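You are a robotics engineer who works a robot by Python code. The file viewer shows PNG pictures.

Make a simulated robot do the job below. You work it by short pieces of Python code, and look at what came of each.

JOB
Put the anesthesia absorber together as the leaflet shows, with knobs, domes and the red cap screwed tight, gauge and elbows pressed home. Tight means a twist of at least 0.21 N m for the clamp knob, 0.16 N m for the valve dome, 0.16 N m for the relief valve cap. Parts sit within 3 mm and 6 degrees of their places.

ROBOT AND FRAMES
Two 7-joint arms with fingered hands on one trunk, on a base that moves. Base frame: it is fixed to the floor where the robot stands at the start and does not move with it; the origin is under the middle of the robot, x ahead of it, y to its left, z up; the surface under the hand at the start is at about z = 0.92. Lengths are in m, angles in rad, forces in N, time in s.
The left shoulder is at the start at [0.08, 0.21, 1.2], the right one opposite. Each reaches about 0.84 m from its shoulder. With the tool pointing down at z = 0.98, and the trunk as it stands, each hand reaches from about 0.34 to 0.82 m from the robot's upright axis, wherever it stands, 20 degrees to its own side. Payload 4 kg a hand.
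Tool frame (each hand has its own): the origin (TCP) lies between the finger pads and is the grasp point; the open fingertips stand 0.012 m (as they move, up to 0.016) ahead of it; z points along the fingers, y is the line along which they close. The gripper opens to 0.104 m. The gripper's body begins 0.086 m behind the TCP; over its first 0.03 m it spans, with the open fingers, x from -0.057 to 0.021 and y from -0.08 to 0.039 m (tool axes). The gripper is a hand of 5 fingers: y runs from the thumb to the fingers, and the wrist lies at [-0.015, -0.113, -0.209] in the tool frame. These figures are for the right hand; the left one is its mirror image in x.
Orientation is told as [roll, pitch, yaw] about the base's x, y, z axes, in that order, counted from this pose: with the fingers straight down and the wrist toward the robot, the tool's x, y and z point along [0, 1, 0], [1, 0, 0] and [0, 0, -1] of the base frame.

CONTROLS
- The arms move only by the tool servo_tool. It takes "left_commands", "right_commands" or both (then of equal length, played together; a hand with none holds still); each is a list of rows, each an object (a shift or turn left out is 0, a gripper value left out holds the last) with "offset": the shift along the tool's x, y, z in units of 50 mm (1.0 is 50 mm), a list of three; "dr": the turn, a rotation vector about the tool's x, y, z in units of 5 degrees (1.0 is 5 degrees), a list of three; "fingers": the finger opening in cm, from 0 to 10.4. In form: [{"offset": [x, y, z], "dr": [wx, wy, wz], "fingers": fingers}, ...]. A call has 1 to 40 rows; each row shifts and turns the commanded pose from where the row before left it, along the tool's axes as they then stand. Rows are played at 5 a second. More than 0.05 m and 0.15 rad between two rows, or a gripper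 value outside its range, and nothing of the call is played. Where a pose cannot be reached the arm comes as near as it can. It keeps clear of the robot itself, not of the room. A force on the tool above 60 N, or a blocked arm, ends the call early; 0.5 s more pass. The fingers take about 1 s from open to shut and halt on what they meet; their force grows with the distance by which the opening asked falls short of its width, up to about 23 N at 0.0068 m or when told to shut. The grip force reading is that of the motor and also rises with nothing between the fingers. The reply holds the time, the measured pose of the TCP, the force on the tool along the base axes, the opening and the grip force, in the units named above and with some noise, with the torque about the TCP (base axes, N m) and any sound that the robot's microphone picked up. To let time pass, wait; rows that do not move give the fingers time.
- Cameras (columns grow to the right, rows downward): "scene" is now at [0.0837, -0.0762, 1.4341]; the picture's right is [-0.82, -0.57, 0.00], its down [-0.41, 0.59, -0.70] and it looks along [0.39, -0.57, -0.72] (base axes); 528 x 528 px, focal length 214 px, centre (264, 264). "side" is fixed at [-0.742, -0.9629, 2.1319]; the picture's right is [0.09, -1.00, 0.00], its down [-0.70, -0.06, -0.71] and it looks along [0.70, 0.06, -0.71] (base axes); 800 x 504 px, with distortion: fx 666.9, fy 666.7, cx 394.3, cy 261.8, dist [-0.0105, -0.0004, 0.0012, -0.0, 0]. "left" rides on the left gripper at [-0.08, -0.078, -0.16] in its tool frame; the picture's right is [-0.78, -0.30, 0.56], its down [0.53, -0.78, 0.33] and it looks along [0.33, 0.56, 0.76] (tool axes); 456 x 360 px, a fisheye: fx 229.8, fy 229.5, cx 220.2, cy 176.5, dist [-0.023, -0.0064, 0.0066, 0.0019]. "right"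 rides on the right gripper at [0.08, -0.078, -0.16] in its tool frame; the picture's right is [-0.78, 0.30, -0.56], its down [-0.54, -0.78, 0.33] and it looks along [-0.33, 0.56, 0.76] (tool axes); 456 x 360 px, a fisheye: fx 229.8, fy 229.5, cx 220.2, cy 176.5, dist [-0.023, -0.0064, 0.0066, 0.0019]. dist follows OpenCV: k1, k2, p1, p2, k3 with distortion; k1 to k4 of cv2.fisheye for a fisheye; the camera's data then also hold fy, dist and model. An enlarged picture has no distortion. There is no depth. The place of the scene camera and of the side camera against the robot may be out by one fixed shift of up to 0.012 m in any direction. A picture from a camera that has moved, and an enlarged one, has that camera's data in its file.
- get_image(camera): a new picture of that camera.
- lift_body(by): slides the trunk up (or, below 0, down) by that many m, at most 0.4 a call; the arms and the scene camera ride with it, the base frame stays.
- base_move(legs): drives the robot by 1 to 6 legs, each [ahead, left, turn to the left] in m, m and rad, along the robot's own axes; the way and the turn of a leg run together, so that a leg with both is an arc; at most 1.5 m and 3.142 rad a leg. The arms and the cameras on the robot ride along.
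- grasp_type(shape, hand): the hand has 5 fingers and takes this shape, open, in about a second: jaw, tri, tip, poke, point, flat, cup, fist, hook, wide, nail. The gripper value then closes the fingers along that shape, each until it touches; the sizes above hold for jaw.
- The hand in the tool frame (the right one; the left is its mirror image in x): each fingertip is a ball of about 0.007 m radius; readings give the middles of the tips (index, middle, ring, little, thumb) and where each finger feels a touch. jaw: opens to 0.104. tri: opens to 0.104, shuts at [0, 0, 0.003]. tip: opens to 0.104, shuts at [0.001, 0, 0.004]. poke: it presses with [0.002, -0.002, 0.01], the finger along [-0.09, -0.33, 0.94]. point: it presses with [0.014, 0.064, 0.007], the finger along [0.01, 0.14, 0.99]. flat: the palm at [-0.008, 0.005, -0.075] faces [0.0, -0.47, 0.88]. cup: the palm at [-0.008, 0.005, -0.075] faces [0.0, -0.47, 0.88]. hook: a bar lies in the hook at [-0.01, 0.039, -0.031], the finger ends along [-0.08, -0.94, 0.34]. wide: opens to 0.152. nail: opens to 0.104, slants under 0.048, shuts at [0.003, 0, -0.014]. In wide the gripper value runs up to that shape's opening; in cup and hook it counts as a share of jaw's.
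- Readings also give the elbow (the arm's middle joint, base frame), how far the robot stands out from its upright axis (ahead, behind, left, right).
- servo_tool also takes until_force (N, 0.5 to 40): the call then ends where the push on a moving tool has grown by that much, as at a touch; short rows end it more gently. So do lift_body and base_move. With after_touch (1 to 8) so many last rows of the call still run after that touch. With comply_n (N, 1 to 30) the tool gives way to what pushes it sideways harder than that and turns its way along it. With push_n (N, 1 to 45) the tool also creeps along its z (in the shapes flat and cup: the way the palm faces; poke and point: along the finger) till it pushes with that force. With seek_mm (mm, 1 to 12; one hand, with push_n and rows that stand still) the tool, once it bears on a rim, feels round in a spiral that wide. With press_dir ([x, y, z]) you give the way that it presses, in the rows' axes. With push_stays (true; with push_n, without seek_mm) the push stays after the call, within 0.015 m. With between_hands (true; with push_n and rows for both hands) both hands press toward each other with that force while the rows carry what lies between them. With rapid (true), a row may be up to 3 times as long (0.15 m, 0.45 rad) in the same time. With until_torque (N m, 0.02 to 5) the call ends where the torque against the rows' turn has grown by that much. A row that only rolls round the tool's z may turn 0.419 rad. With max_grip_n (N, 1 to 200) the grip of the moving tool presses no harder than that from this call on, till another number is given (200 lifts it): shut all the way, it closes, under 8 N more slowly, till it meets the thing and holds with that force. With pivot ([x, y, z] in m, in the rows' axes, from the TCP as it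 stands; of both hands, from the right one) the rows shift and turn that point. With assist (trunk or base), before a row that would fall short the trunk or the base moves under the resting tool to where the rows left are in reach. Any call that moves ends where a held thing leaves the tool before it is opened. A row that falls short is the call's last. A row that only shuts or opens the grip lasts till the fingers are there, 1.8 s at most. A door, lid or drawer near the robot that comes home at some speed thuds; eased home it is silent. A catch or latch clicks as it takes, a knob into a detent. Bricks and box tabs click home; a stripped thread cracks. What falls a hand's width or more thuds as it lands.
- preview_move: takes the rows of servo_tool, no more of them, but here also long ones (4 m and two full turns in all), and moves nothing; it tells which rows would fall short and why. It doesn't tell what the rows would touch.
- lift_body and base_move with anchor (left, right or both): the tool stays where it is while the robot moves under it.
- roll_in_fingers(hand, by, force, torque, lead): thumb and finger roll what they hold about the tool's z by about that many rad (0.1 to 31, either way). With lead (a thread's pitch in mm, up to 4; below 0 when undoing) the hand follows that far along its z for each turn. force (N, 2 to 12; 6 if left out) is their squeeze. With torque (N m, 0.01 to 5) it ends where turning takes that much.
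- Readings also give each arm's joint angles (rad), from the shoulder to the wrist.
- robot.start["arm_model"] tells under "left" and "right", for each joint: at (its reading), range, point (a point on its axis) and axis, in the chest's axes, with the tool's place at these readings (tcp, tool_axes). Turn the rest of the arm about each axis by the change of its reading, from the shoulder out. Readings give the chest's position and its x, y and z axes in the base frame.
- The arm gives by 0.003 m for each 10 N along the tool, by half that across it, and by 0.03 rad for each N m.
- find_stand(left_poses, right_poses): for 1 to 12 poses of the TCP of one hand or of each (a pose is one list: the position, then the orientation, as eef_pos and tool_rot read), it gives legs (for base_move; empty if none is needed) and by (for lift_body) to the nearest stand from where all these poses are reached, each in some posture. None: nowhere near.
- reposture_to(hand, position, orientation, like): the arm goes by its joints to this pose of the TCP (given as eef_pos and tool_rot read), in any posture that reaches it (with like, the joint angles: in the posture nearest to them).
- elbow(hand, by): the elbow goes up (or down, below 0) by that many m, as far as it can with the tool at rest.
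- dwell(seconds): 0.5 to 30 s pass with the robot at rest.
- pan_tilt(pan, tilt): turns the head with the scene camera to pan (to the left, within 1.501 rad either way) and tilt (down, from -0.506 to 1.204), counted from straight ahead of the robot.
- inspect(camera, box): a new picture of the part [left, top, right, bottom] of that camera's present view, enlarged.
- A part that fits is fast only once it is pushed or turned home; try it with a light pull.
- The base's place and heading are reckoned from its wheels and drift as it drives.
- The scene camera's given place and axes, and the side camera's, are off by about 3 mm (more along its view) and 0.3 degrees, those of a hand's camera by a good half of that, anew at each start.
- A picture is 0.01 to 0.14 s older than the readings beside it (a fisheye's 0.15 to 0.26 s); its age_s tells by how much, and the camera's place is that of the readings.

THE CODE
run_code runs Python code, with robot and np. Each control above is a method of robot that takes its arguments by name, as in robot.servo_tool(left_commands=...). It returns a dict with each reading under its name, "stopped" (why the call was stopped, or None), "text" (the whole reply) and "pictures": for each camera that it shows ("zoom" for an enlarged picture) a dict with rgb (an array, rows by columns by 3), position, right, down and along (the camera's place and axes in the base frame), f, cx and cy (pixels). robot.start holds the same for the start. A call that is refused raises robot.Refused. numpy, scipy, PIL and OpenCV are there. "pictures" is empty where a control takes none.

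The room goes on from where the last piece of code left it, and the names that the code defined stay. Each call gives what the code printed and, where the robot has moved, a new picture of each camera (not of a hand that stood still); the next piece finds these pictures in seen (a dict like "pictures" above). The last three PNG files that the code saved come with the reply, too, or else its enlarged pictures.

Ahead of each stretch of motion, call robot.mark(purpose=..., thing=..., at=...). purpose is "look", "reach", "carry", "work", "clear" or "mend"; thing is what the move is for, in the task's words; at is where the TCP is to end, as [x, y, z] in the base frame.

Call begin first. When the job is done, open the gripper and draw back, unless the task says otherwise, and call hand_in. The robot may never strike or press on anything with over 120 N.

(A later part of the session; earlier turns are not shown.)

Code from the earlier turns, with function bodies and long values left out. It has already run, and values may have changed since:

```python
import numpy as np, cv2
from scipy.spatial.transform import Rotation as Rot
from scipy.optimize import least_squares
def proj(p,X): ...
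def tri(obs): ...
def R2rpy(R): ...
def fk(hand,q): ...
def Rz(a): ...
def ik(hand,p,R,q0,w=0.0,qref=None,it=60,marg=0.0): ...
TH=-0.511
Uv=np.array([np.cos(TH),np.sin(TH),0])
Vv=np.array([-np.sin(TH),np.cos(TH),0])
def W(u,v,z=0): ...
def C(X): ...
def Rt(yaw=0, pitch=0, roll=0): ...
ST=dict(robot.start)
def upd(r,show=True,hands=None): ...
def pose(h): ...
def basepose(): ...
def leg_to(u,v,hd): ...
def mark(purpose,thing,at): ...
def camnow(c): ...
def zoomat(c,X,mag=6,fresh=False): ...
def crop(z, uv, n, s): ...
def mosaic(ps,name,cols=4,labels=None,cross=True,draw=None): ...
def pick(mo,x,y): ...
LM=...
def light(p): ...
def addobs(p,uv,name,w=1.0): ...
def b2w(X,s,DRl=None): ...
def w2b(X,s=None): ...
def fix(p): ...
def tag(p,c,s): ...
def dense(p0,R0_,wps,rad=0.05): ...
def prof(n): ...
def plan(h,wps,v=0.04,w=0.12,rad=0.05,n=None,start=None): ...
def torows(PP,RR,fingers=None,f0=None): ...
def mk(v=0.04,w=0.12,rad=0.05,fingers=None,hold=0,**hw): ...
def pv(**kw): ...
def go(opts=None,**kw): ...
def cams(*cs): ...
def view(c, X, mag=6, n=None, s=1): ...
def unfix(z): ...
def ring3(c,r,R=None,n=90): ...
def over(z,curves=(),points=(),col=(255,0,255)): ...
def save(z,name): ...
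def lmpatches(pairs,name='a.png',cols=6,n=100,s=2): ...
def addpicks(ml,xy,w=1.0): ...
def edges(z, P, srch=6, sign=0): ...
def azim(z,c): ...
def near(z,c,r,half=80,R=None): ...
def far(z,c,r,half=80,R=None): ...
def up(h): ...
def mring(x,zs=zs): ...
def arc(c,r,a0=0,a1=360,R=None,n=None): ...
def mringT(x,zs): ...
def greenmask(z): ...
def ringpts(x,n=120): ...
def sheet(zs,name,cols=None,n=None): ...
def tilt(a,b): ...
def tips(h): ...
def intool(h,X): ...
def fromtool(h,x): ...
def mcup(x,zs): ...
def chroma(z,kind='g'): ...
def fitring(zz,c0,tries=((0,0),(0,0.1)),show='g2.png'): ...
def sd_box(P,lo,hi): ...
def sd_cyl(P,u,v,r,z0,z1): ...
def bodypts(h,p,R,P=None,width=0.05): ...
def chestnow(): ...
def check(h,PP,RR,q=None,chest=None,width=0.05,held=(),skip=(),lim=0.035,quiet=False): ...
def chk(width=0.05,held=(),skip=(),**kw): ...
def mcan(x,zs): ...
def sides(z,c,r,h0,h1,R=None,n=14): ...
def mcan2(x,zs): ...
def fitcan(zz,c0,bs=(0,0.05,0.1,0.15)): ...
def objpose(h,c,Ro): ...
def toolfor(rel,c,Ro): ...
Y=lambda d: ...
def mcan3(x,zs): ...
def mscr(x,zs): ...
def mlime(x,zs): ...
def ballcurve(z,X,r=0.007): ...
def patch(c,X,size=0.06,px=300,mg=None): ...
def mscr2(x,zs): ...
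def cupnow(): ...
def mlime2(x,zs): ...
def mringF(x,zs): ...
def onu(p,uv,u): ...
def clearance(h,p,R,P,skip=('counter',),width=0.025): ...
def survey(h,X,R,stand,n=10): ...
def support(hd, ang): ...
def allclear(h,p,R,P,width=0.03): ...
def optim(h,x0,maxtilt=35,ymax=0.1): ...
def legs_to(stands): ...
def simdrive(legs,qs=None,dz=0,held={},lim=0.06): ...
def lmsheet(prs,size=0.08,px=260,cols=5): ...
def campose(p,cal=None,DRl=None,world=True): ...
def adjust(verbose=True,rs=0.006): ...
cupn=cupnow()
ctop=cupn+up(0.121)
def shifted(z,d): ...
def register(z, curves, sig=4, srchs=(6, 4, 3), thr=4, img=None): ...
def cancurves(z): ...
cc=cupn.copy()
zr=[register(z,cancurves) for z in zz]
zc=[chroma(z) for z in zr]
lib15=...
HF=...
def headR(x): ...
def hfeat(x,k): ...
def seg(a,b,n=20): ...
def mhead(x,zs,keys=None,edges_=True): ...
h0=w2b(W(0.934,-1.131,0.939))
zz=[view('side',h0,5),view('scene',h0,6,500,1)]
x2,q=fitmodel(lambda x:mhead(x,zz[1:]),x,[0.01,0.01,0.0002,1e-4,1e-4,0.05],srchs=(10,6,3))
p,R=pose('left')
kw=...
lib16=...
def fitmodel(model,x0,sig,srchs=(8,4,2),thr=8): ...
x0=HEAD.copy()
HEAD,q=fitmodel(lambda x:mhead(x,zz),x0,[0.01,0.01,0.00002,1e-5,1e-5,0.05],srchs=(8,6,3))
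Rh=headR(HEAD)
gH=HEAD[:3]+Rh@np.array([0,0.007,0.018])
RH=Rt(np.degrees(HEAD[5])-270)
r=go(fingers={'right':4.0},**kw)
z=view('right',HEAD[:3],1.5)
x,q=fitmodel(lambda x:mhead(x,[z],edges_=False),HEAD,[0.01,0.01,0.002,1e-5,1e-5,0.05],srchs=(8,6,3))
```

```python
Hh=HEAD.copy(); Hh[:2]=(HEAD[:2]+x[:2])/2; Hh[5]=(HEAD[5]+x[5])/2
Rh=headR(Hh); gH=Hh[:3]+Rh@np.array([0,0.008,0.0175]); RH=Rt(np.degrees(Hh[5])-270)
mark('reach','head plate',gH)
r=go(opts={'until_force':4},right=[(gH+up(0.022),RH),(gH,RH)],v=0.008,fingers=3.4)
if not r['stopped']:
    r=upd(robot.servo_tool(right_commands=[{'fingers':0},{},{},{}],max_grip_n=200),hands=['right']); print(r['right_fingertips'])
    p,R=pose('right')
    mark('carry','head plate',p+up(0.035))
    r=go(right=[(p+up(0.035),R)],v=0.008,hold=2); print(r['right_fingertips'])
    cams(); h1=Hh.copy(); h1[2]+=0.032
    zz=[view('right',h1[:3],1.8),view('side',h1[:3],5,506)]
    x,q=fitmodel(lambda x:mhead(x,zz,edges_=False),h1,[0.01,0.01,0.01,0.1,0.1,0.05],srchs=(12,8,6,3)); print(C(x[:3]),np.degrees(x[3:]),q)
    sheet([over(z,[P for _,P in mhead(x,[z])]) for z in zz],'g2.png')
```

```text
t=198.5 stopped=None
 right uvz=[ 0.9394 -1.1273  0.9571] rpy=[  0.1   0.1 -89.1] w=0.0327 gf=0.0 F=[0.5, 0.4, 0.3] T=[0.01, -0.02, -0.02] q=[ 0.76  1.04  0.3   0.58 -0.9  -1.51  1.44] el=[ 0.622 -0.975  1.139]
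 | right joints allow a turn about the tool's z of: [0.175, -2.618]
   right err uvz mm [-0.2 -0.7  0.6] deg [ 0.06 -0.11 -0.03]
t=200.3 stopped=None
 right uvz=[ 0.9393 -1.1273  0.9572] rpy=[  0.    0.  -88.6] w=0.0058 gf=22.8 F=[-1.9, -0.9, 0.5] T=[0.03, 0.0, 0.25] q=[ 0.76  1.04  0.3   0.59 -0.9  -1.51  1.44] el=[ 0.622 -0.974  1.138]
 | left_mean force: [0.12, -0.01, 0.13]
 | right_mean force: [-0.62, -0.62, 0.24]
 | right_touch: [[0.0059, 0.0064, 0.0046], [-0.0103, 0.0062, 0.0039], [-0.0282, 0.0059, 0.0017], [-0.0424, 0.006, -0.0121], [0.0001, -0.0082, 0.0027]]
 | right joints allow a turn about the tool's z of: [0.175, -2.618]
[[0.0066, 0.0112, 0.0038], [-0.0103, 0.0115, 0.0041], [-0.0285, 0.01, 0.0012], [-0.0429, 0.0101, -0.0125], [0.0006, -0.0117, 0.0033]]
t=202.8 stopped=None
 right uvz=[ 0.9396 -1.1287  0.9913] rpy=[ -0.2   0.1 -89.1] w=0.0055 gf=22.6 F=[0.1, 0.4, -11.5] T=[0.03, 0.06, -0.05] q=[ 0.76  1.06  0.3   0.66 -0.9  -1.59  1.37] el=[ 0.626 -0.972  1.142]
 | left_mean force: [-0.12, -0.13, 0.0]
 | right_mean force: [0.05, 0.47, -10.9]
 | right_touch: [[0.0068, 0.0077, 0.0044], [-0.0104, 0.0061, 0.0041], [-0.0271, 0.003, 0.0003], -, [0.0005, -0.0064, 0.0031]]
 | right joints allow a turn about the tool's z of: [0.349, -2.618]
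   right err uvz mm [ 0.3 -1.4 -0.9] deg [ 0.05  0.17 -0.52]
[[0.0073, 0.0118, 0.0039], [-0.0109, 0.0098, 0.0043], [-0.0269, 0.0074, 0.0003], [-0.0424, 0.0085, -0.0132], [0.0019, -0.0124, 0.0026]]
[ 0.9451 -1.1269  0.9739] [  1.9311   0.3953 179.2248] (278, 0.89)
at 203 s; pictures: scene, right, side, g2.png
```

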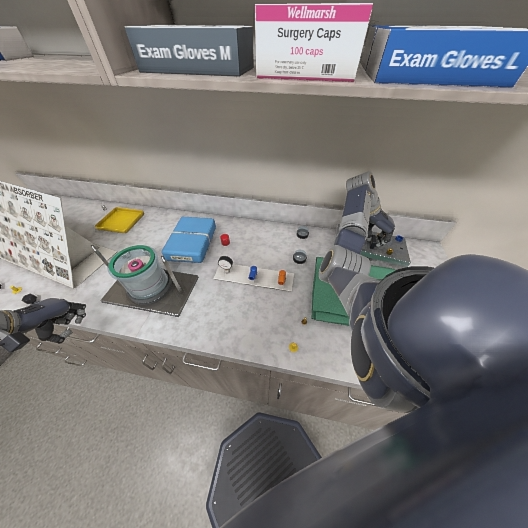

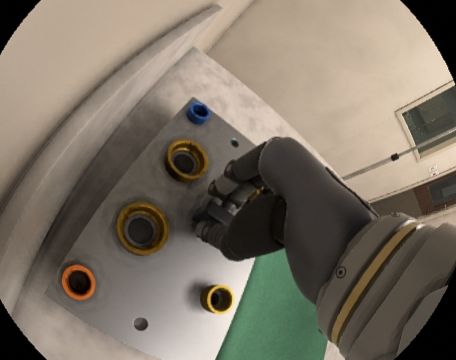

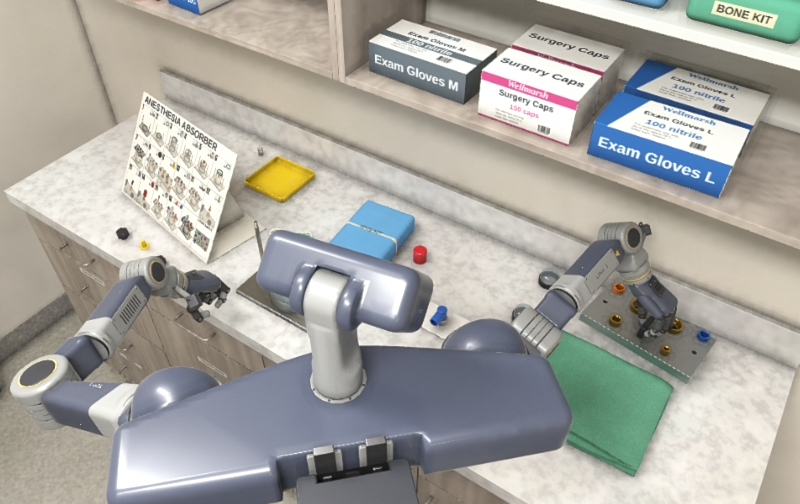

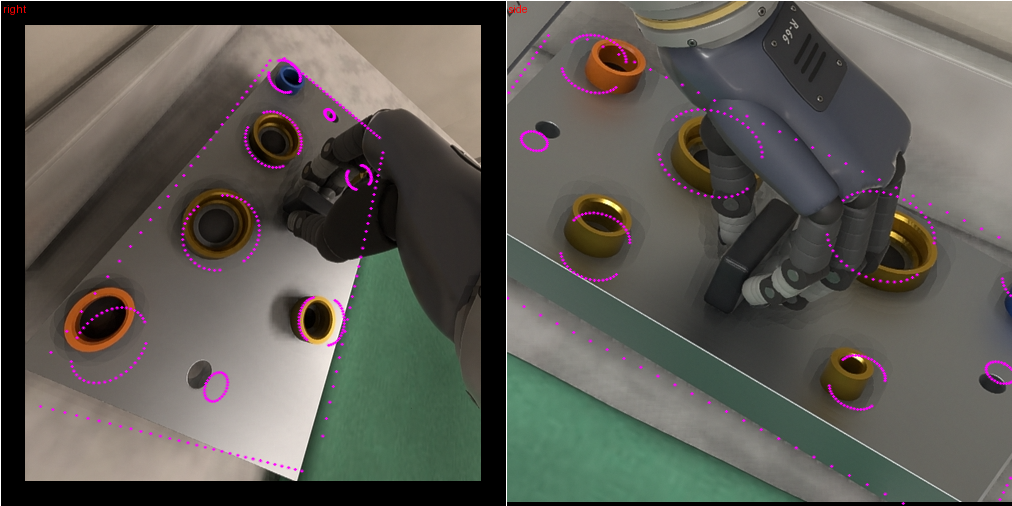

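```python
def pnp(obs,x0,sig=(0.02,0.02,0.02,0.2,0.2,0.2)):
    f=lambda x:np.r_[np.concatenate([proj(z,hfeat(x,k))-np.array(uv) for z,k,uv in obs]),(x-x0)/np.array(sig)]
    s=least_squares(f,x0,x_scale=np.array(sig)); print('pnp',C(s.x[:3]),np.degrees(s.x[3:]),np.abs(s.fun[:-6]).max().round(1)); return s.x
obs=[(zz[0],k,(a-25,b-25)) for k,a,b in[('orange',99,319),('holeR',200,374),('apl',317,319),('seatR',217,222),('seatL',278,137),('blue',291,75),('holeL',334,119)]]
obs+=[(zz[1],k,(a-506,b)) for k,a,b in[('orange',617,57),('holeR',547,130),('apl',602,213),('gauge',851,361),('holeL',993,383)]]
x=pnp(obs,h1)
x,q=fitmodel(lambda x:mhead(x,zz,edges_=True),x,[0.01,0.01,0.01,0.1,0.1,0.05],srchs=(5,4,3)); print(C(x[:3]),np.degrees(x[3:]),q)
relH=objpose('right',x[:3],headR(x)); print(relH)
sheet([over(z,[P for _,P in mhead(x,[z])]) for z in zz],'g2.png')
```

```text
pnp [ 0.9468 -1.1275  0.9731] [  1.9439   6.2374 174.2466] 4.0
[ 0.9471 -1.1278  0.9724] [  1.9732   5.3157 173.964 ] (591, 0.82)
(array([ 0.0076, -0.0008,  0.0189]), array([[ 0.1219, -0.9885,  0.0891],
       [-0.9923, -0.1192,  0.0348],
       [-0.0238, -0.0926, -0.9954]]))
at 203 s; pictures: g2.png
```

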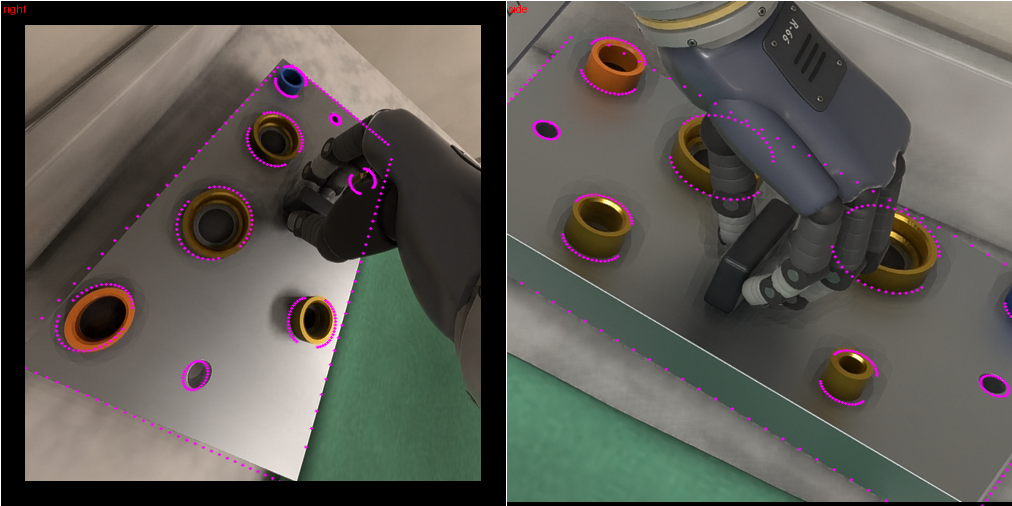

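```python
mark('carry','head plate',cupn+up(0.22))
upd(robot.lift_body(by=0.125),hands=['right'])
rL=w2b(LM['rodL']);rR=w2b(LM['rodR']); d=C(rR-rL); yawR=np.arctan2(d[1],d[0])+np.pi/2; print(np.degrees(yawR),np.linalg.norm(d))
def HR(deg): return Rz(TH-np.pi/2+np.radians(deg))
yd=np.degrees(yawR)
wp=[toolfor(relH,W(0.86,-1.06,1.115),HR(200)),toolfor(relH,W(0.76,-0.88,1.135),HR(262)),toolfor(relH,W(0.66,-0.66,1.15),HR(325)),toolfor(relH,cupn+up(0.21),HR(360+yd)),toolfor(relH,cupn+up(0.197),HR(360+yd))]
hp=[np.array([a,b,-0.012]) for a in np.linspace(-0.12,0.12,7) for b in (-0.066,0,0.066)]
heldH=[(relH[0]+relH[1]@a,0.01) for a in hp]
kw=dict(right=wp,v=0.03,w=0.1,rad=0.06)
chk(width=0.012,held=heldH,**kw)
cmd,pl=mk(**kw); q=np.array(ST['right_joint angles']); c,Rc=chestnow(); dm=9
XL,rl,_=bodypts('left',*pose('left'),width=0.02); dl=9
for p,R in zip(*pl['right']):
    q,e=ik('right',Rc.T@(p+up(0.004)-c),Rc.T@R,q,it=25); P=fk('right',q)[2]@Rc.T+c
    X,r_,nm=bodypts('right',p,R,P); m=np.array([n in('upper','fore') for n in nm]); Hp=np.array([p+R@a for a,_ in heldH])
    dm=min(dm,(np.linalg.norm(X[m][:,None]-Hp[None],axis=-1)-r_[m][:,None]).min()); dl=min(dl,(np.linalg.norm(XL[:,None]-Hp[None],axis=-1)-rl[:,None]).min())
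print('head to own arm',dm,'to left hand',dl)
print(robot.preview_move(**cmd)['text'][:200])
```

```text
t=204.9 stopped=None
 right uvz=[ 0.9392 -1.1277  1.1151] rpy=[ -0.2   0.1 -89.1] w=0.0052 gf=22.9 F=[0.3, -0.1, -11.0] T=[0.03, 0.04, -0.02] q=[ 0.75  1.06  0.31  0.67 -0.91 -1.59  1.37] el=[ 0.627 -0.972  1.266]
 | right_touch: [[0.0039, 0.0073, 0.0041], [-0.0089, 0.0065, 0.0042], [-0.0272, 0.0031, -0.0003], -, [0.0001, -0.0067, 0.0028]]
1.1235822512415787 0.21600705992754582
right rows 39 ikerr 0.0000 q_end [-0.18  1.17 -0.15  0.57  0.62 -1.23 -0.65] elbow [ 0.526 -0.768  1.296] q6min -1.69 {('rodR', 'held'): (0.013, 39), ('rodL', 'held'): (0.013, 39)}
head to own arm 0.10724322238981772 to left hand 0.07089040544130089
every row is in reach
right fingertips at the last pose, as now bent (base frame): [[0.344, -0.63, 1.154], [0.355, -0.637, 1.153], [0.37, -0.645, 1.155], [0.385, -0.651, 1.167], [0.337, -0.652, 1.154]
at 205 s; pictures: scene, right, left, side
```

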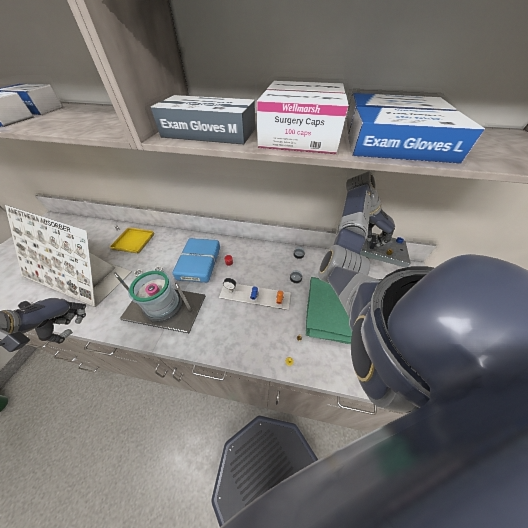

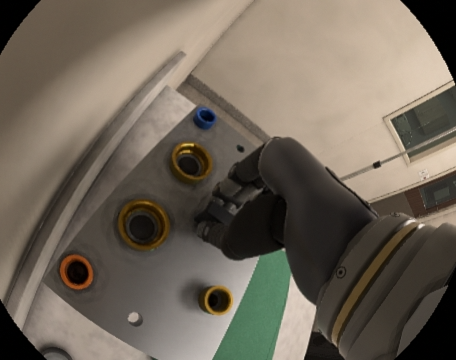

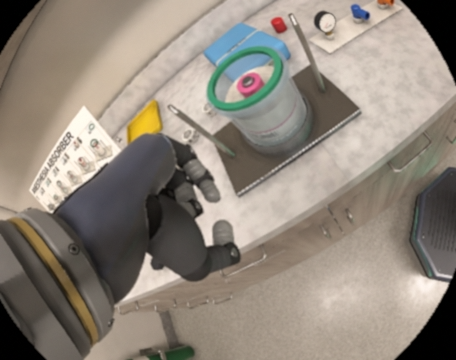

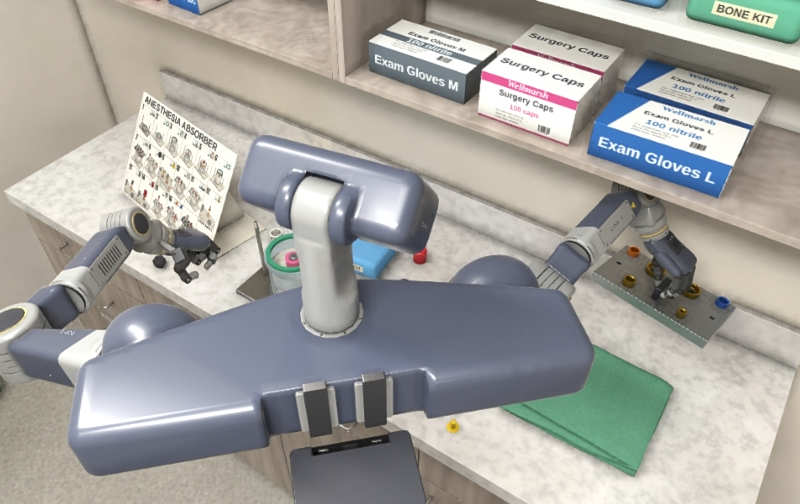

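```python
for k in HF: HF[k]=(HF[k][0]*0.997,HF[k][1]*0.997)+HF[k][2:]
def headnow():
    p,R=pose('right'); c=p+R@relH[0]; Ro=R@relH[1]; return xfromR(c,Ro)
def xfromR(c,Ro):
    n=Ro[:,2]; ax=np.cross([0,0,1],n); rv=ax/np.linalg.norm(ax)*np.arccos(n[2]) if np.linalg.norm(ax)>1e-9 else np.zeros(3)
    a,b=rv@Uv,rv@Vv; M=tilt(a,b).T@Ro; return np.r_[c,a,b,np.arctan2(M[1,0],M[0,0])-TH+np.pi/2]
cams(); h1=headnow(); print(C(h1[:3]),np.degrees(h1[3:]))
zz=[view('right',h1[:3],1.8),view('side',h1[:3],5,506)]
res=[]
for db in (0,0.03,0.06):
    h2=h1.copy(); h2[4]+=db
    x,q=fitmodel(lambda x:mhead(x,zz,edges_=True),h2,[0.01,0.01,0.01,0.1,0.1,0.05],srchs=(10,6,4,3)); print(C(x[:3]),np.degrees(x[3:]),q); res.append((q[0]/(q[1]+.5),x))
x=max(res,key=lambda a:a[0])[1]
sheet([over(z,[P for _,P in mhead(x,[z])]) for z in zz],'g3.png')
ml=lmsheet([('scene','rodL'),('scene','rodR'),('left','rodL'),('left','rodR'),('side','rodL')],0.04)
```

```text
[ 0.9467 -1.1268  1.0962] [  1.9732   5.3157 173.964 ]
[ 0.9456 -1.128   1.0949] [  2.6934   7.7652 170.7704] (609, 0.62)
[ 0.9455 -1.128   1.0949] [  2.6998   7.7774 170.7772] (607, 0.59)
[ 0.9449 -1.1281  1.0955] [  2.8878   7.786  171.0041] (564, 0.57)
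at 205 s; pictures: g3.png, g2.png
```

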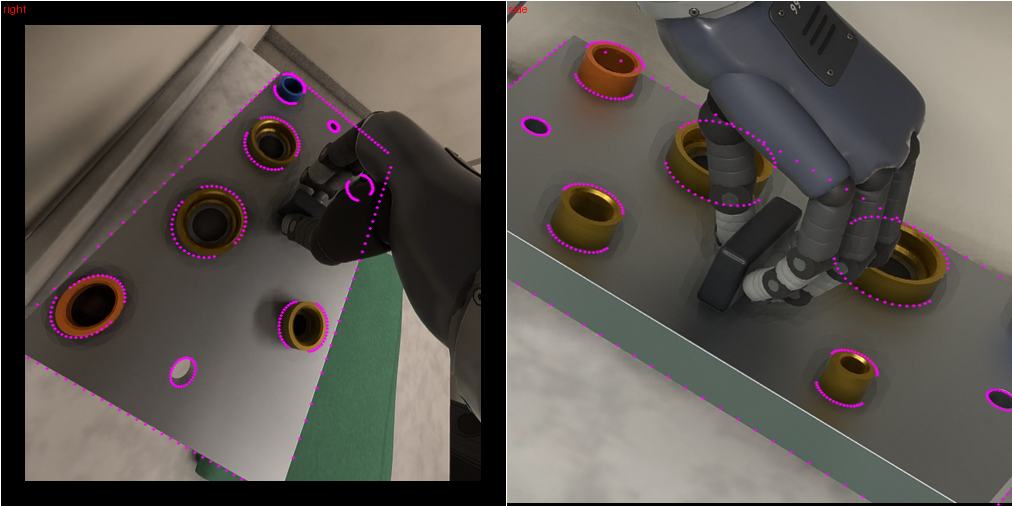

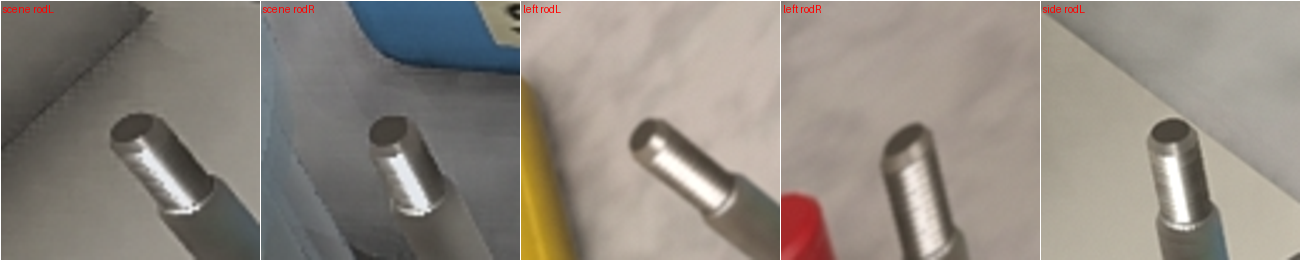

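```python
def headrel(x0,extra=True):
    cams('right','side'); zz=[view('right',x0[:3],1.8)]+([view('side',x0[:3],5,506)] if extra else [])
    x,q=fitmodel(lambda x:mhead(x,zz,edges_=True),x0,[0.01,0.01,0.01,0.1,0.1,0.05],srchs=(8,6,4,3)); rel=objpose('right',x[:3],headR(x))
    print(ST['clock'],C(x[:3]),np.degrees(x[3:]),q,'in tool',rel[0]); return x,rel,zz
xa,ra,za=headrel(x)
r=upd(robot.dwell(seconds=2),hands=['right']); print(r['right_fingertips'])
xb,rb,zb=headrel(xa)
print(np.degrees(Rot.from_matrix(rb[1]@ra[1].T).as_rotvec()))
```

```text
204.9 [ 0.9455 -1.128   1.095 ] [  2.6769   7.7464 170.7248] (609, 0.59) in tool [0.0064 0.0005 0.0201]
t=206.9 stopped=None
 right uvz=[ 0.9394 -1.1275  1.1156] rpy=[ -0.1   0.1 -89.1] w=0.0057 gf=23.2 F=[-0.2, -0.5, -11.5] T=[0.01, 0.02, -0.04] q=[ 0.75  1.06  0.31  0.67 -0.91 -1.59  1.37] el=[ 0.627 -0.972  1.266]
 | left_mean force: [0.05, -0.11, -0.11]
 | right_mean force: [-0.04, 0.1, -10.89]
 | right_touch: [[0.0066, 0.007, 0.0049], [-0.0093, 0.0049, 0.0035], [-0.0272, 0.0037, 0.0], [-0.0412, 0.002, -0.0132], [-0.0012, -0.008, 0.0028]]
[[0.0056, 0.0114, 0.0039], [-0.0109, 0.0098, 0.0043], [-0.0269, 0.0074, 0.0003], [-0.0423, 0.0068, -0.0132], [0.0003, -0.0125, 0.0032]]
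206.9 [ 0.9449 -1.1272  1.0958] [  1.5229   8.8059 173.6778] (567, 0.77) in tool [ 0.0055 -0.0003  0.0198]
[-0.7162 -1.0218 -3.0202]
at 207 s; pictures: scene, side, 532_zoom.png, 536_zoom.png, 537_zoom.png
```

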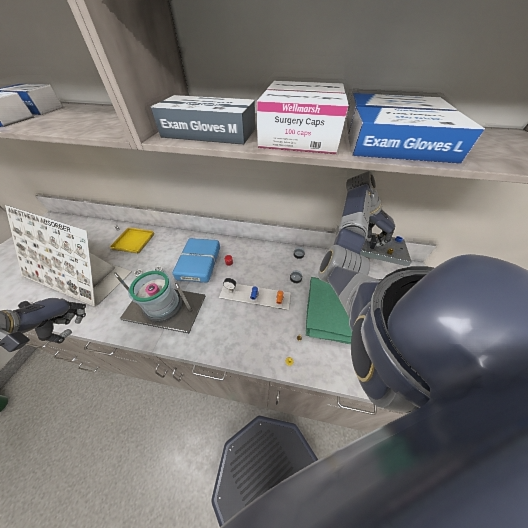

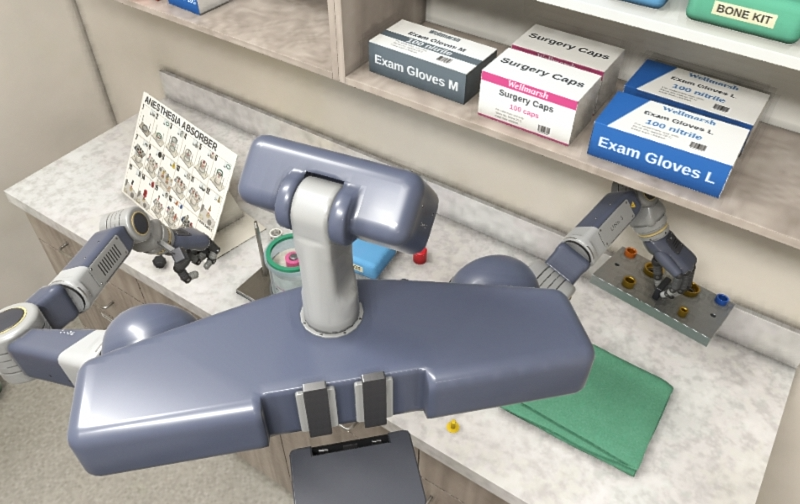

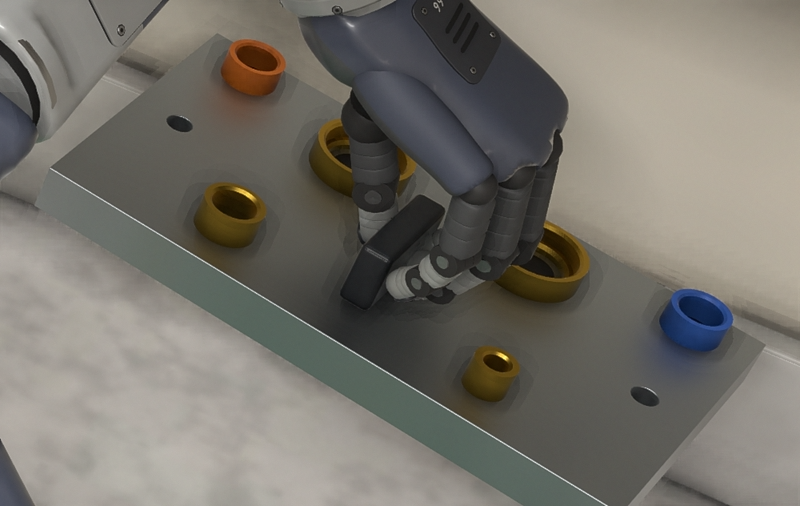

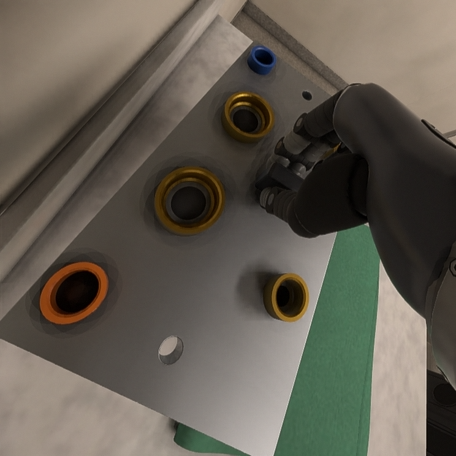

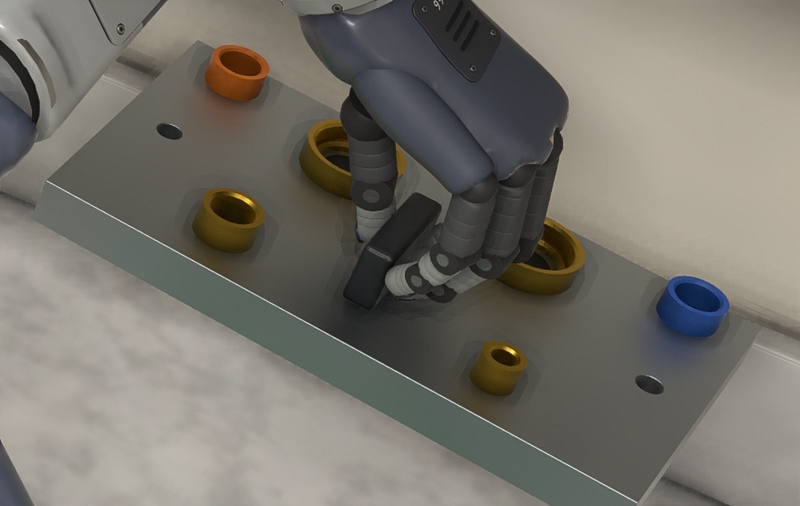

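```python
xm=(xa+xb)/2; xm[4]=xb[4]; relH=objpose('right',xm[:3],headR(xm))
p,R=pose('right')
def HRt(deg,f):  # yaw deg, keeping share f of the present tilt
    return Rz(np.radians(deg)-xm[5])@tilt(xm[3]*f,xm[4]*f)@Rz(TH-np.pi/2+xm[5])
wp=[toolfor(relH,W(0.86,-1.06,1.115),HRt(198,0.8)),toolfor(relH,W(0.76,-0.88,1.145),HRt(262,0.7)),toolfor(relH,W(0.66,-0.66,1.168),HRt(325,0.6)),toolfor(relH,cupn+up(0.222),HRt(360+yd,0.1)),toolfor(relH,cupn+up(0.202),HRt(360+yd,0))]
heldH=[(relH[0]+relH[1]@a,0.01) for a in hp]
kw=dict(right=wp,v=0.032,w=0.11,rad=0.06)
chk(width=0.012,held=heldH,**kw)
cmd,pl=mk(**kw); t=robot.preview_move(**cmd)['text']; print(len(cmd['right_commands']),t[:100])
if t.startswith('every') and len(cmd['right_commands'])<=40:
    mark('carry','head plate',wp[-1][0])
    r=go(**kw); print(r['right_fingertips'])
    cams(); h1=headnow()
    zz=[view('right',h1[:3],1.7),view('left',h1[:3],2.2),view('scene',h1[:3],5,456)]
    sheet([over(z,[P for _,P in mhead(h1,[z])]) for z in zz],'g2.png')
```

```text
right rows 36 ikerr 0.0000 q_end [-0.18  1.23 -0.09  0.47  0.64 -1.26 -0.71] elbow [ 0.529 -0.761  1.311] q6min -1.78 {('rodL', 'held'): (0.017, 36), ('rodR', 'held'): (0.018, 36)}
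36 every row is in reach
right fingertips at the last pose, as now bent (base frame): [[0.339, -0.63, 1
t=214.8 stopped=None
 right uvz=[ 0.6112 -0.3906  1.1633] rpy=[ 8.1 -2.1 99.6] w=0.0048 gf=22.5 F=[0.5, -0.6, -10.5] T=[-0.03, -0.07, 0.0] q=[-0.18  1.2  -0.09  0.52  0.62 -1.27 -0.7 ] el=[ 0.521 -0.765  1.304]
 | right_touch: [[0.0052, 0.0074, 0.0036], [-0.01, 0.0054, 0.0042], [-0.0261, 0.0017, 0.0006], -, [0.0001, -0.0064, 0.0024]]
 | right joints allow a turn about the tool's z of: [1.745, -0.175]
   right err uvz mm [-1.5  4.1 -0.8] deg [ 0.04 -0.53 -0.1 ]
[[0.0056, 0.0114, 0.0039], [-0.0111, 0.0091, 0.0037], [-0.027, 0.0069, 0.001], [-0.0415, 0.0084, -0.0128], [0.0008, -0.012, 0.0036]]
at 215 s; pictures: scene, right, left, side, g2.png
```

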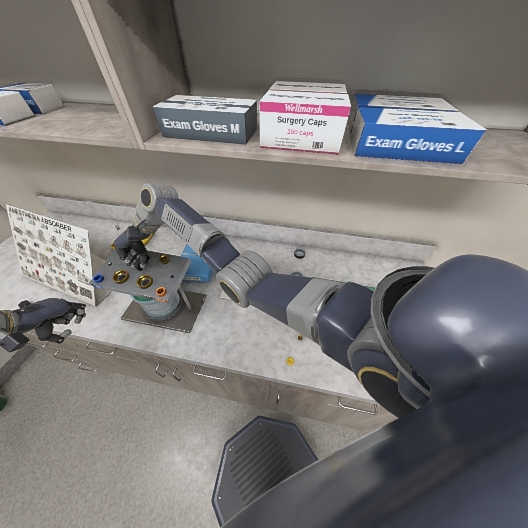

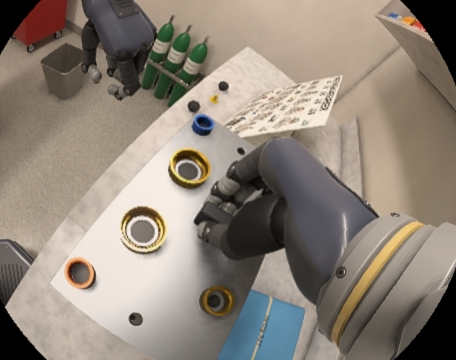

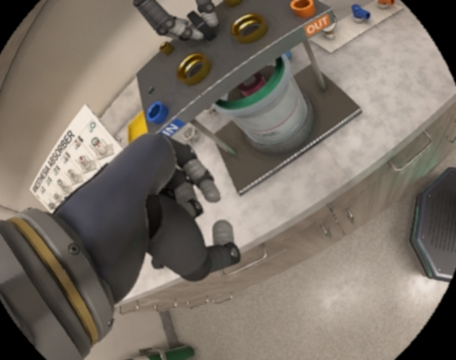

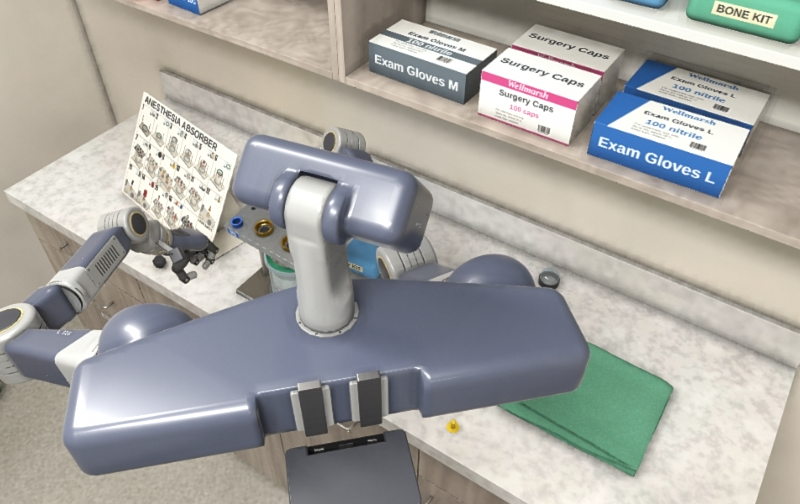

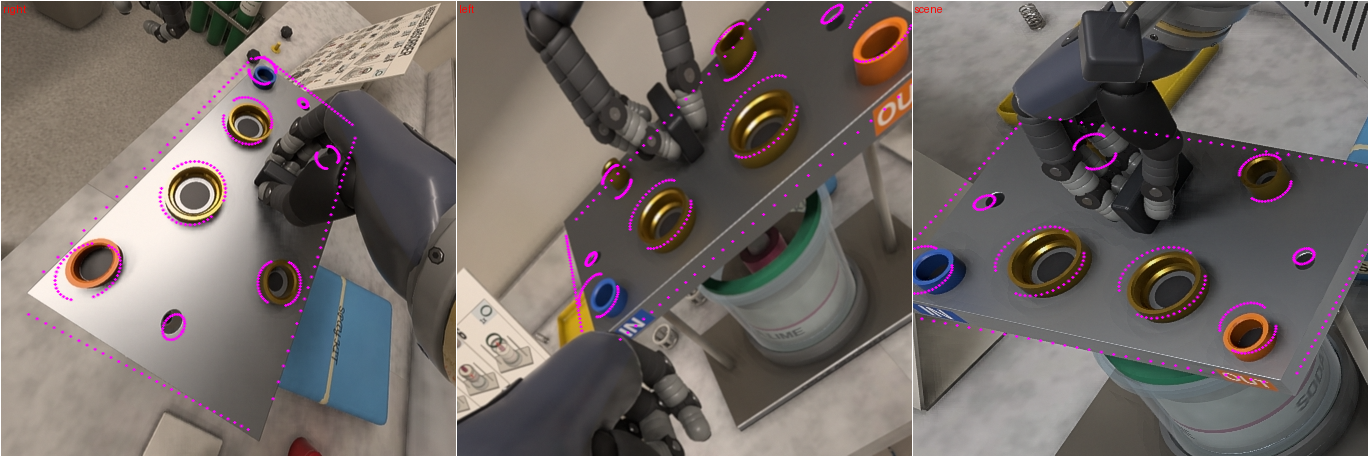

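```python
mo=ml[0]
def pk(x,y): return pick(mo,x,y)
rL,e1=tri([pk(133,126),pk(650,131)]); rR,e2=tri([pk(388,129),pk(904,139)]); print(C(rL),e1,C(rR),e2,np.linalg.norm(rL-rR)); print(C(w2b(LM['rodL'])),C(w2b(LM['rodR'])))
obs=[(zz[0],k,(a,b)) for k,a,b in[('orange',92,264),('holeR',172,321),('apl',279,282),('seatR',194,194),('seatL',250,122),('blue',264,74),('holeL',305,104)]]
obs+=[(zz[2],k,(a-912,b)) for k,a,b in[('orange',1247,331),('holeR',1305,254),('apl',1265,168),('seatR',1161,282),('seatL',1045,256),('holeL',993,199)]]
x=pnp(obs,h1)
zs2=[view('scene',h1[:3],4.2),view('left',h1[:3],1.9),zz[0]]
for sel in ([0,1],[0,1,2],[0],[2]):
    y,q=fitmodel(lambda x:mhead(x,[zs2[i] for i in sel]),x,[0.01,0.01,0.01,0.1,0.1,0.05],srchs=(6,4,3)); print(sel,C(y[:3]),np.degrees(y[3:]),q,C(hfeat(y,'holeL')),C(hfeat(y,'holeR')))
    if sel==[0,1]: xh=y
sheet([over(z,[P for _,P in mhead(xh,[z])],[rL,rR]) for z in zs2],'g2.png')
```

```text
[ 0.6024 -0.2869  1.1048] [0.0002, 0.0002] [ 0.6068 -0.5022  1.1042] [0.0, 0.0] 0.215341133122612
[ 0.6018 -0.2873  1.1049] [ 0.606  -0.5032  1.105 ]
pnp [ 0.6054 -0.391   1.1404] [ 0.0096 -5.7376 -0.5064] 5.6
[0, 1] [ 0.6058 -0.3911  1.1396] [-0.2553 -6.7807 -0.9437] (758, 0.73) [ 0.6076 -0.2829  1.1393] [ 0.604  -0.4992  1.1398]
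[0, 1, 2] [ 0.6056 -0.3907  1.1395] [-0.3339 -6.7727 -0.996 ] (1112, 0.76) [ 0.6075 -0.2825  1.1391] [ 0.6037 -0.4989  1.1399]
[0] [ 0.6056 -0.3912  1.1399] [-0.3365 -6.4247 -0.8515] (367, 0.55) [ 0.6072 -0.2831  1.1395] [ 0.6039 -0.4994  1.1404]
[2] [ 0.6043 -0.39    1.1394] [ 0.4403 -8.7025 -0.8263] (364, 0.54) [ 0.6058 -0.2818  1.1405] [ 0.6028 -0.4982  1.1383]
at 215 s; pictures: g2.png
```

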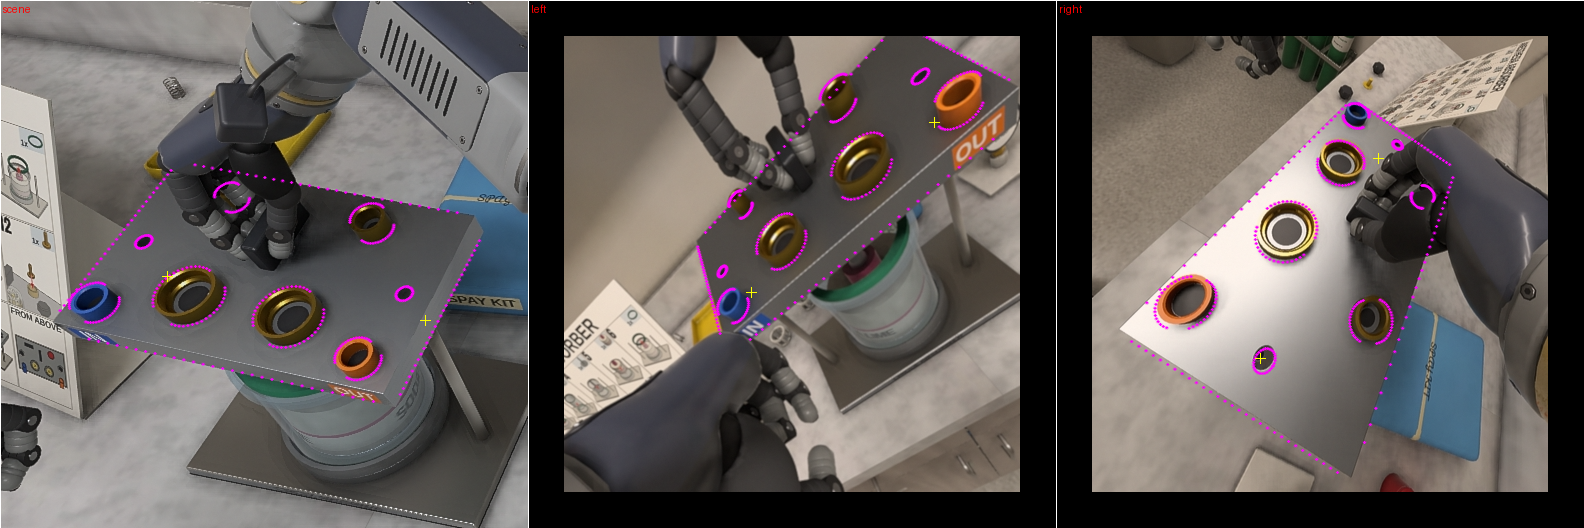

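```python
rods=(rL+rR)/2; d=C(rR-rL); yd=np.degrees(np.arctan2(d[1],d[0])+np.pi/2); print(C(rods),yd)
relH=objpose('right',xh[:3],headR(xh))
def hgoal(ztop,du=0,tv=0): return toolfor(relH,np.r_[rods[:2],ztop]+du*Uv,tilt(0,np.radians(tv))@HR(yd))
kw=dict(right=[hgoal(1.1315,-0.0005,1.2)],v=0.006,w=0.04)
chk(width=0.012,**kw)
cmd,pl=mk(**kw); t=robot.preview_move(**cmd)['text']; print(len(cmd['right_commands']),t[:100])
def meash(show=True):
    cams(); h1=headnow(); zs=[view('scene',h1[:3],4.2),view('left',h1[:3],1.9)]; res=[]
    for dy,dt in ((0,0),(0.04,-0.02),(-0.04,-0.02)):
        h2=h1.copy();h2[5]+=dy;h2[4]+=dt
        y,q=fitmodel(lambda x:mhead(x,zs),h2,[0.01,0.01,0.01,0.1,0.1,0.05],srchs=(10,6,4,3)); res.append((q[0]/(q[1]+.5),y,q))
    _,y,q=max(res,key=lambda a:a[0]); n=headR(y)[:,2]
    print('head',C(y[:3]),np.degrees(y[3:]).round(2),q,'hole mouths off rods mm L',(C(hfeat(y,'holeL')-0.02*n-rL)*1000).round(1),'R',(C(hfeat(y,'holeR')-0.02*n-rR)*1000).round(1),'in tool',intool('right',y[:3]))
    if show: sheet([over(z,[P for _,P in mhead(y,[z])]) for z in zs]+[patch('right',hfeat(y,'holeR'),0.05,528)],'g2.png')
    return y
if t.startswith('every'):
    mark('carry','head plate',kw['right'][-1][0])
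    r=go(**kw); xh=meash()
```

```text
[ 0.6046 -0.3946  1.1045] 1.1863838802668147
right rows 6 ikerr 0.0000 q_end [-0.15  1.32 -0.01  0.22  0.72 -1.25 -0.85] elbow [ 0.537 -0.75   1.337] q6min -1.27 {}
6 every row is in reach
right fingertips at the last pose, as now bent (base frame): [[0.338, -0.634, 
t=216.5 stopped=None
 right uvz=[ 0.6141 -0.3941  1.154 ] rpy=[ 16.3  -3.5 101.5] w=0.0044 gf=22.7 F=[-0.2, -0.3, -10.8] T=[-0.06, -0.09, -0.01] q=[-0.16  1.31 -0.01  0.23  0.72 -1.25 -0.84] el=[ 0.536 -0.754  1.331]
 | right_touch: [[0.0048, 0.0082, 0.0042], [-0.0096, 0.0049, 0.0043], [-0.027, 0.002, 0.0014], -, [-0.0004, -0.0069, 0.0029]]
 | right joints allow a turn about the tool's z of: [1.571, 0.0]
   right err uvz mm [ 1.4 -0.2 -0.3] deg [-0.28  0.25  0.24]
head [ 0.6055 -0.3945  1.132 ] [ 0.02 -0.96  1.57] (792, 0.66) hole mouths off rods mm L [0.5 0.6 7.3] R [ 2.  -0.4  7.9] in tool [0.002  0.     0.0235]
at 217 s; pictures: scene, right, side, g2.png
```

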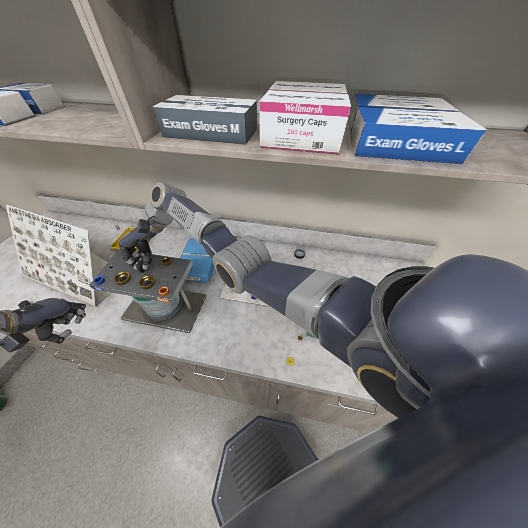

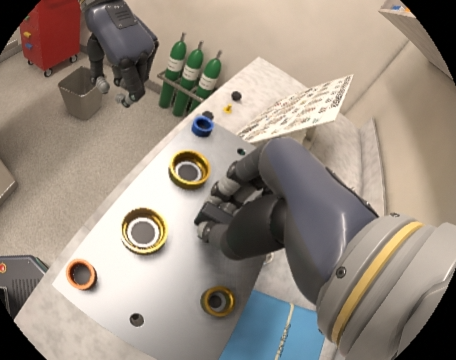

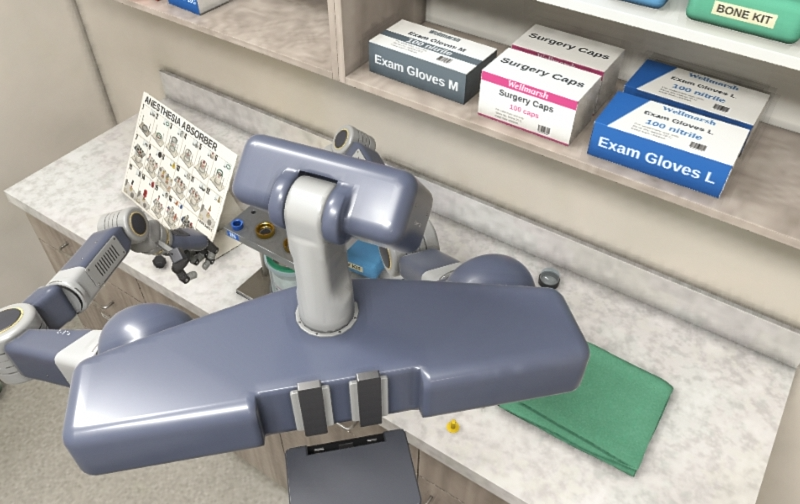

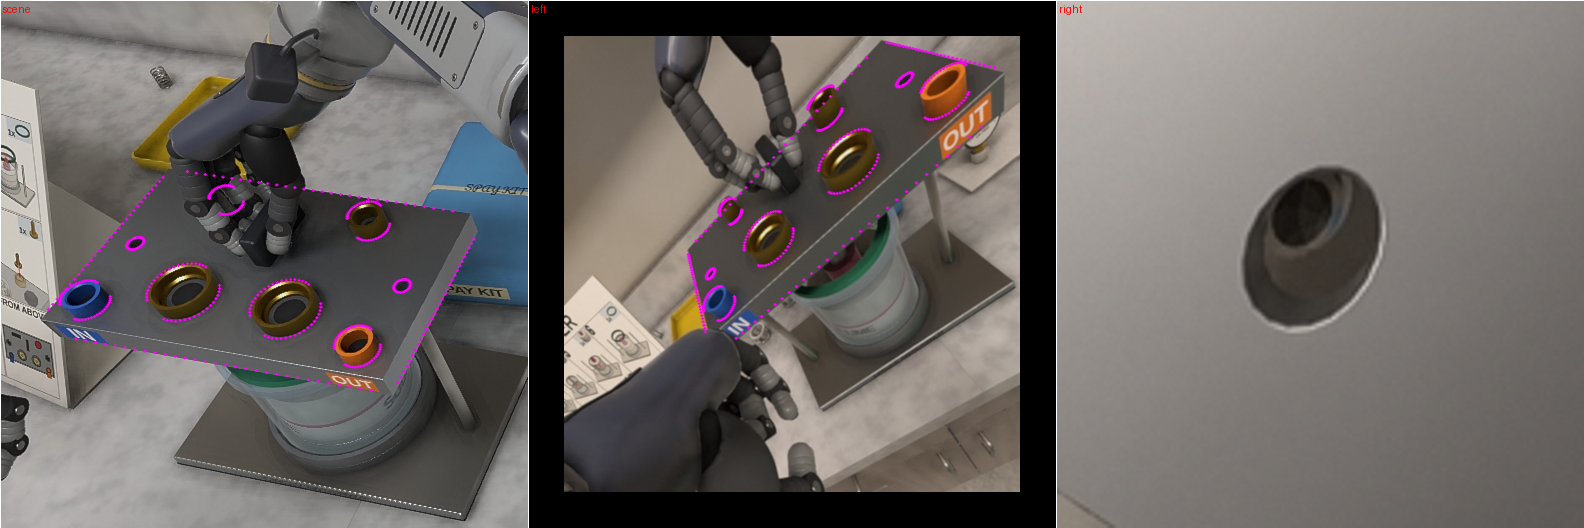

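```python
p,R=pose('right'); R2=Rz(np.radians(-0.4))@R
t1=p+W(-0.0019,0,-0.004); t2=p+W(-0.0019,0,-0.02)
kw=dict(right=[(t1,R2),(t2,R2)],v=0.005,rad=0.002)
cmd,pl=mk(**kw); t=robot.preview_move(**cmd)['text']; print(len(cmd['right_commands']),t[:200])
if t.startswith('every'):
    mark('carry','head plate',t2)
    r=go(opts={'until_force':6},**kw); xh=meash()
```

```text
7 every row is in reach
right fingertips at the last pose, as now bent (base frame): [[0.336, -0.633, 1.133], [0.351, -0.639, 1.128], [0.365, -0.647, 1.126], [0.383, -0.652, 1.136], [0.334, -0.657, 1.13
t=218.4 stopped=None
 right uvz=[ 0.6107 -0.3943  1.1343] rpy=[ 16.3  -3.9 101.1] w=0.0048 gf=22.8 F=[-0.4, 1.0, -10.3] T=[-0.06, -0.05, 0.03] q=[-0.16  1.29  0.    0.21  0.73 -1.21 -0.87] el=[ 0.536 -0.758  1.327]
 | right_touch: [[0.0045, 0.0078, 0.0044], [-0.0096, 0.0051, 0.0034], [-0.0266, 0.0019, 0.0003], -, [-0.0007, -0.0069, 0.003]]
 | right joints allow a turn about the tool's z of: [1.571, 0.0]
   right err uvz mm [-1.5 -0.2  0.3] deg [ 0.38  0.13 -0.05]
head [ 0.6044 -0.3943  1.1114] [ 0.16 -2.12  1.19] (788, 0.59) hole mouths off rods mm L [  0.5   0.8 -13.2] R [  0.5  -0.2 -13. ] in tool [-0.0005 -0.0003  0.0238]
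at 218 s; pictures: scene, right, side, g2.png
```

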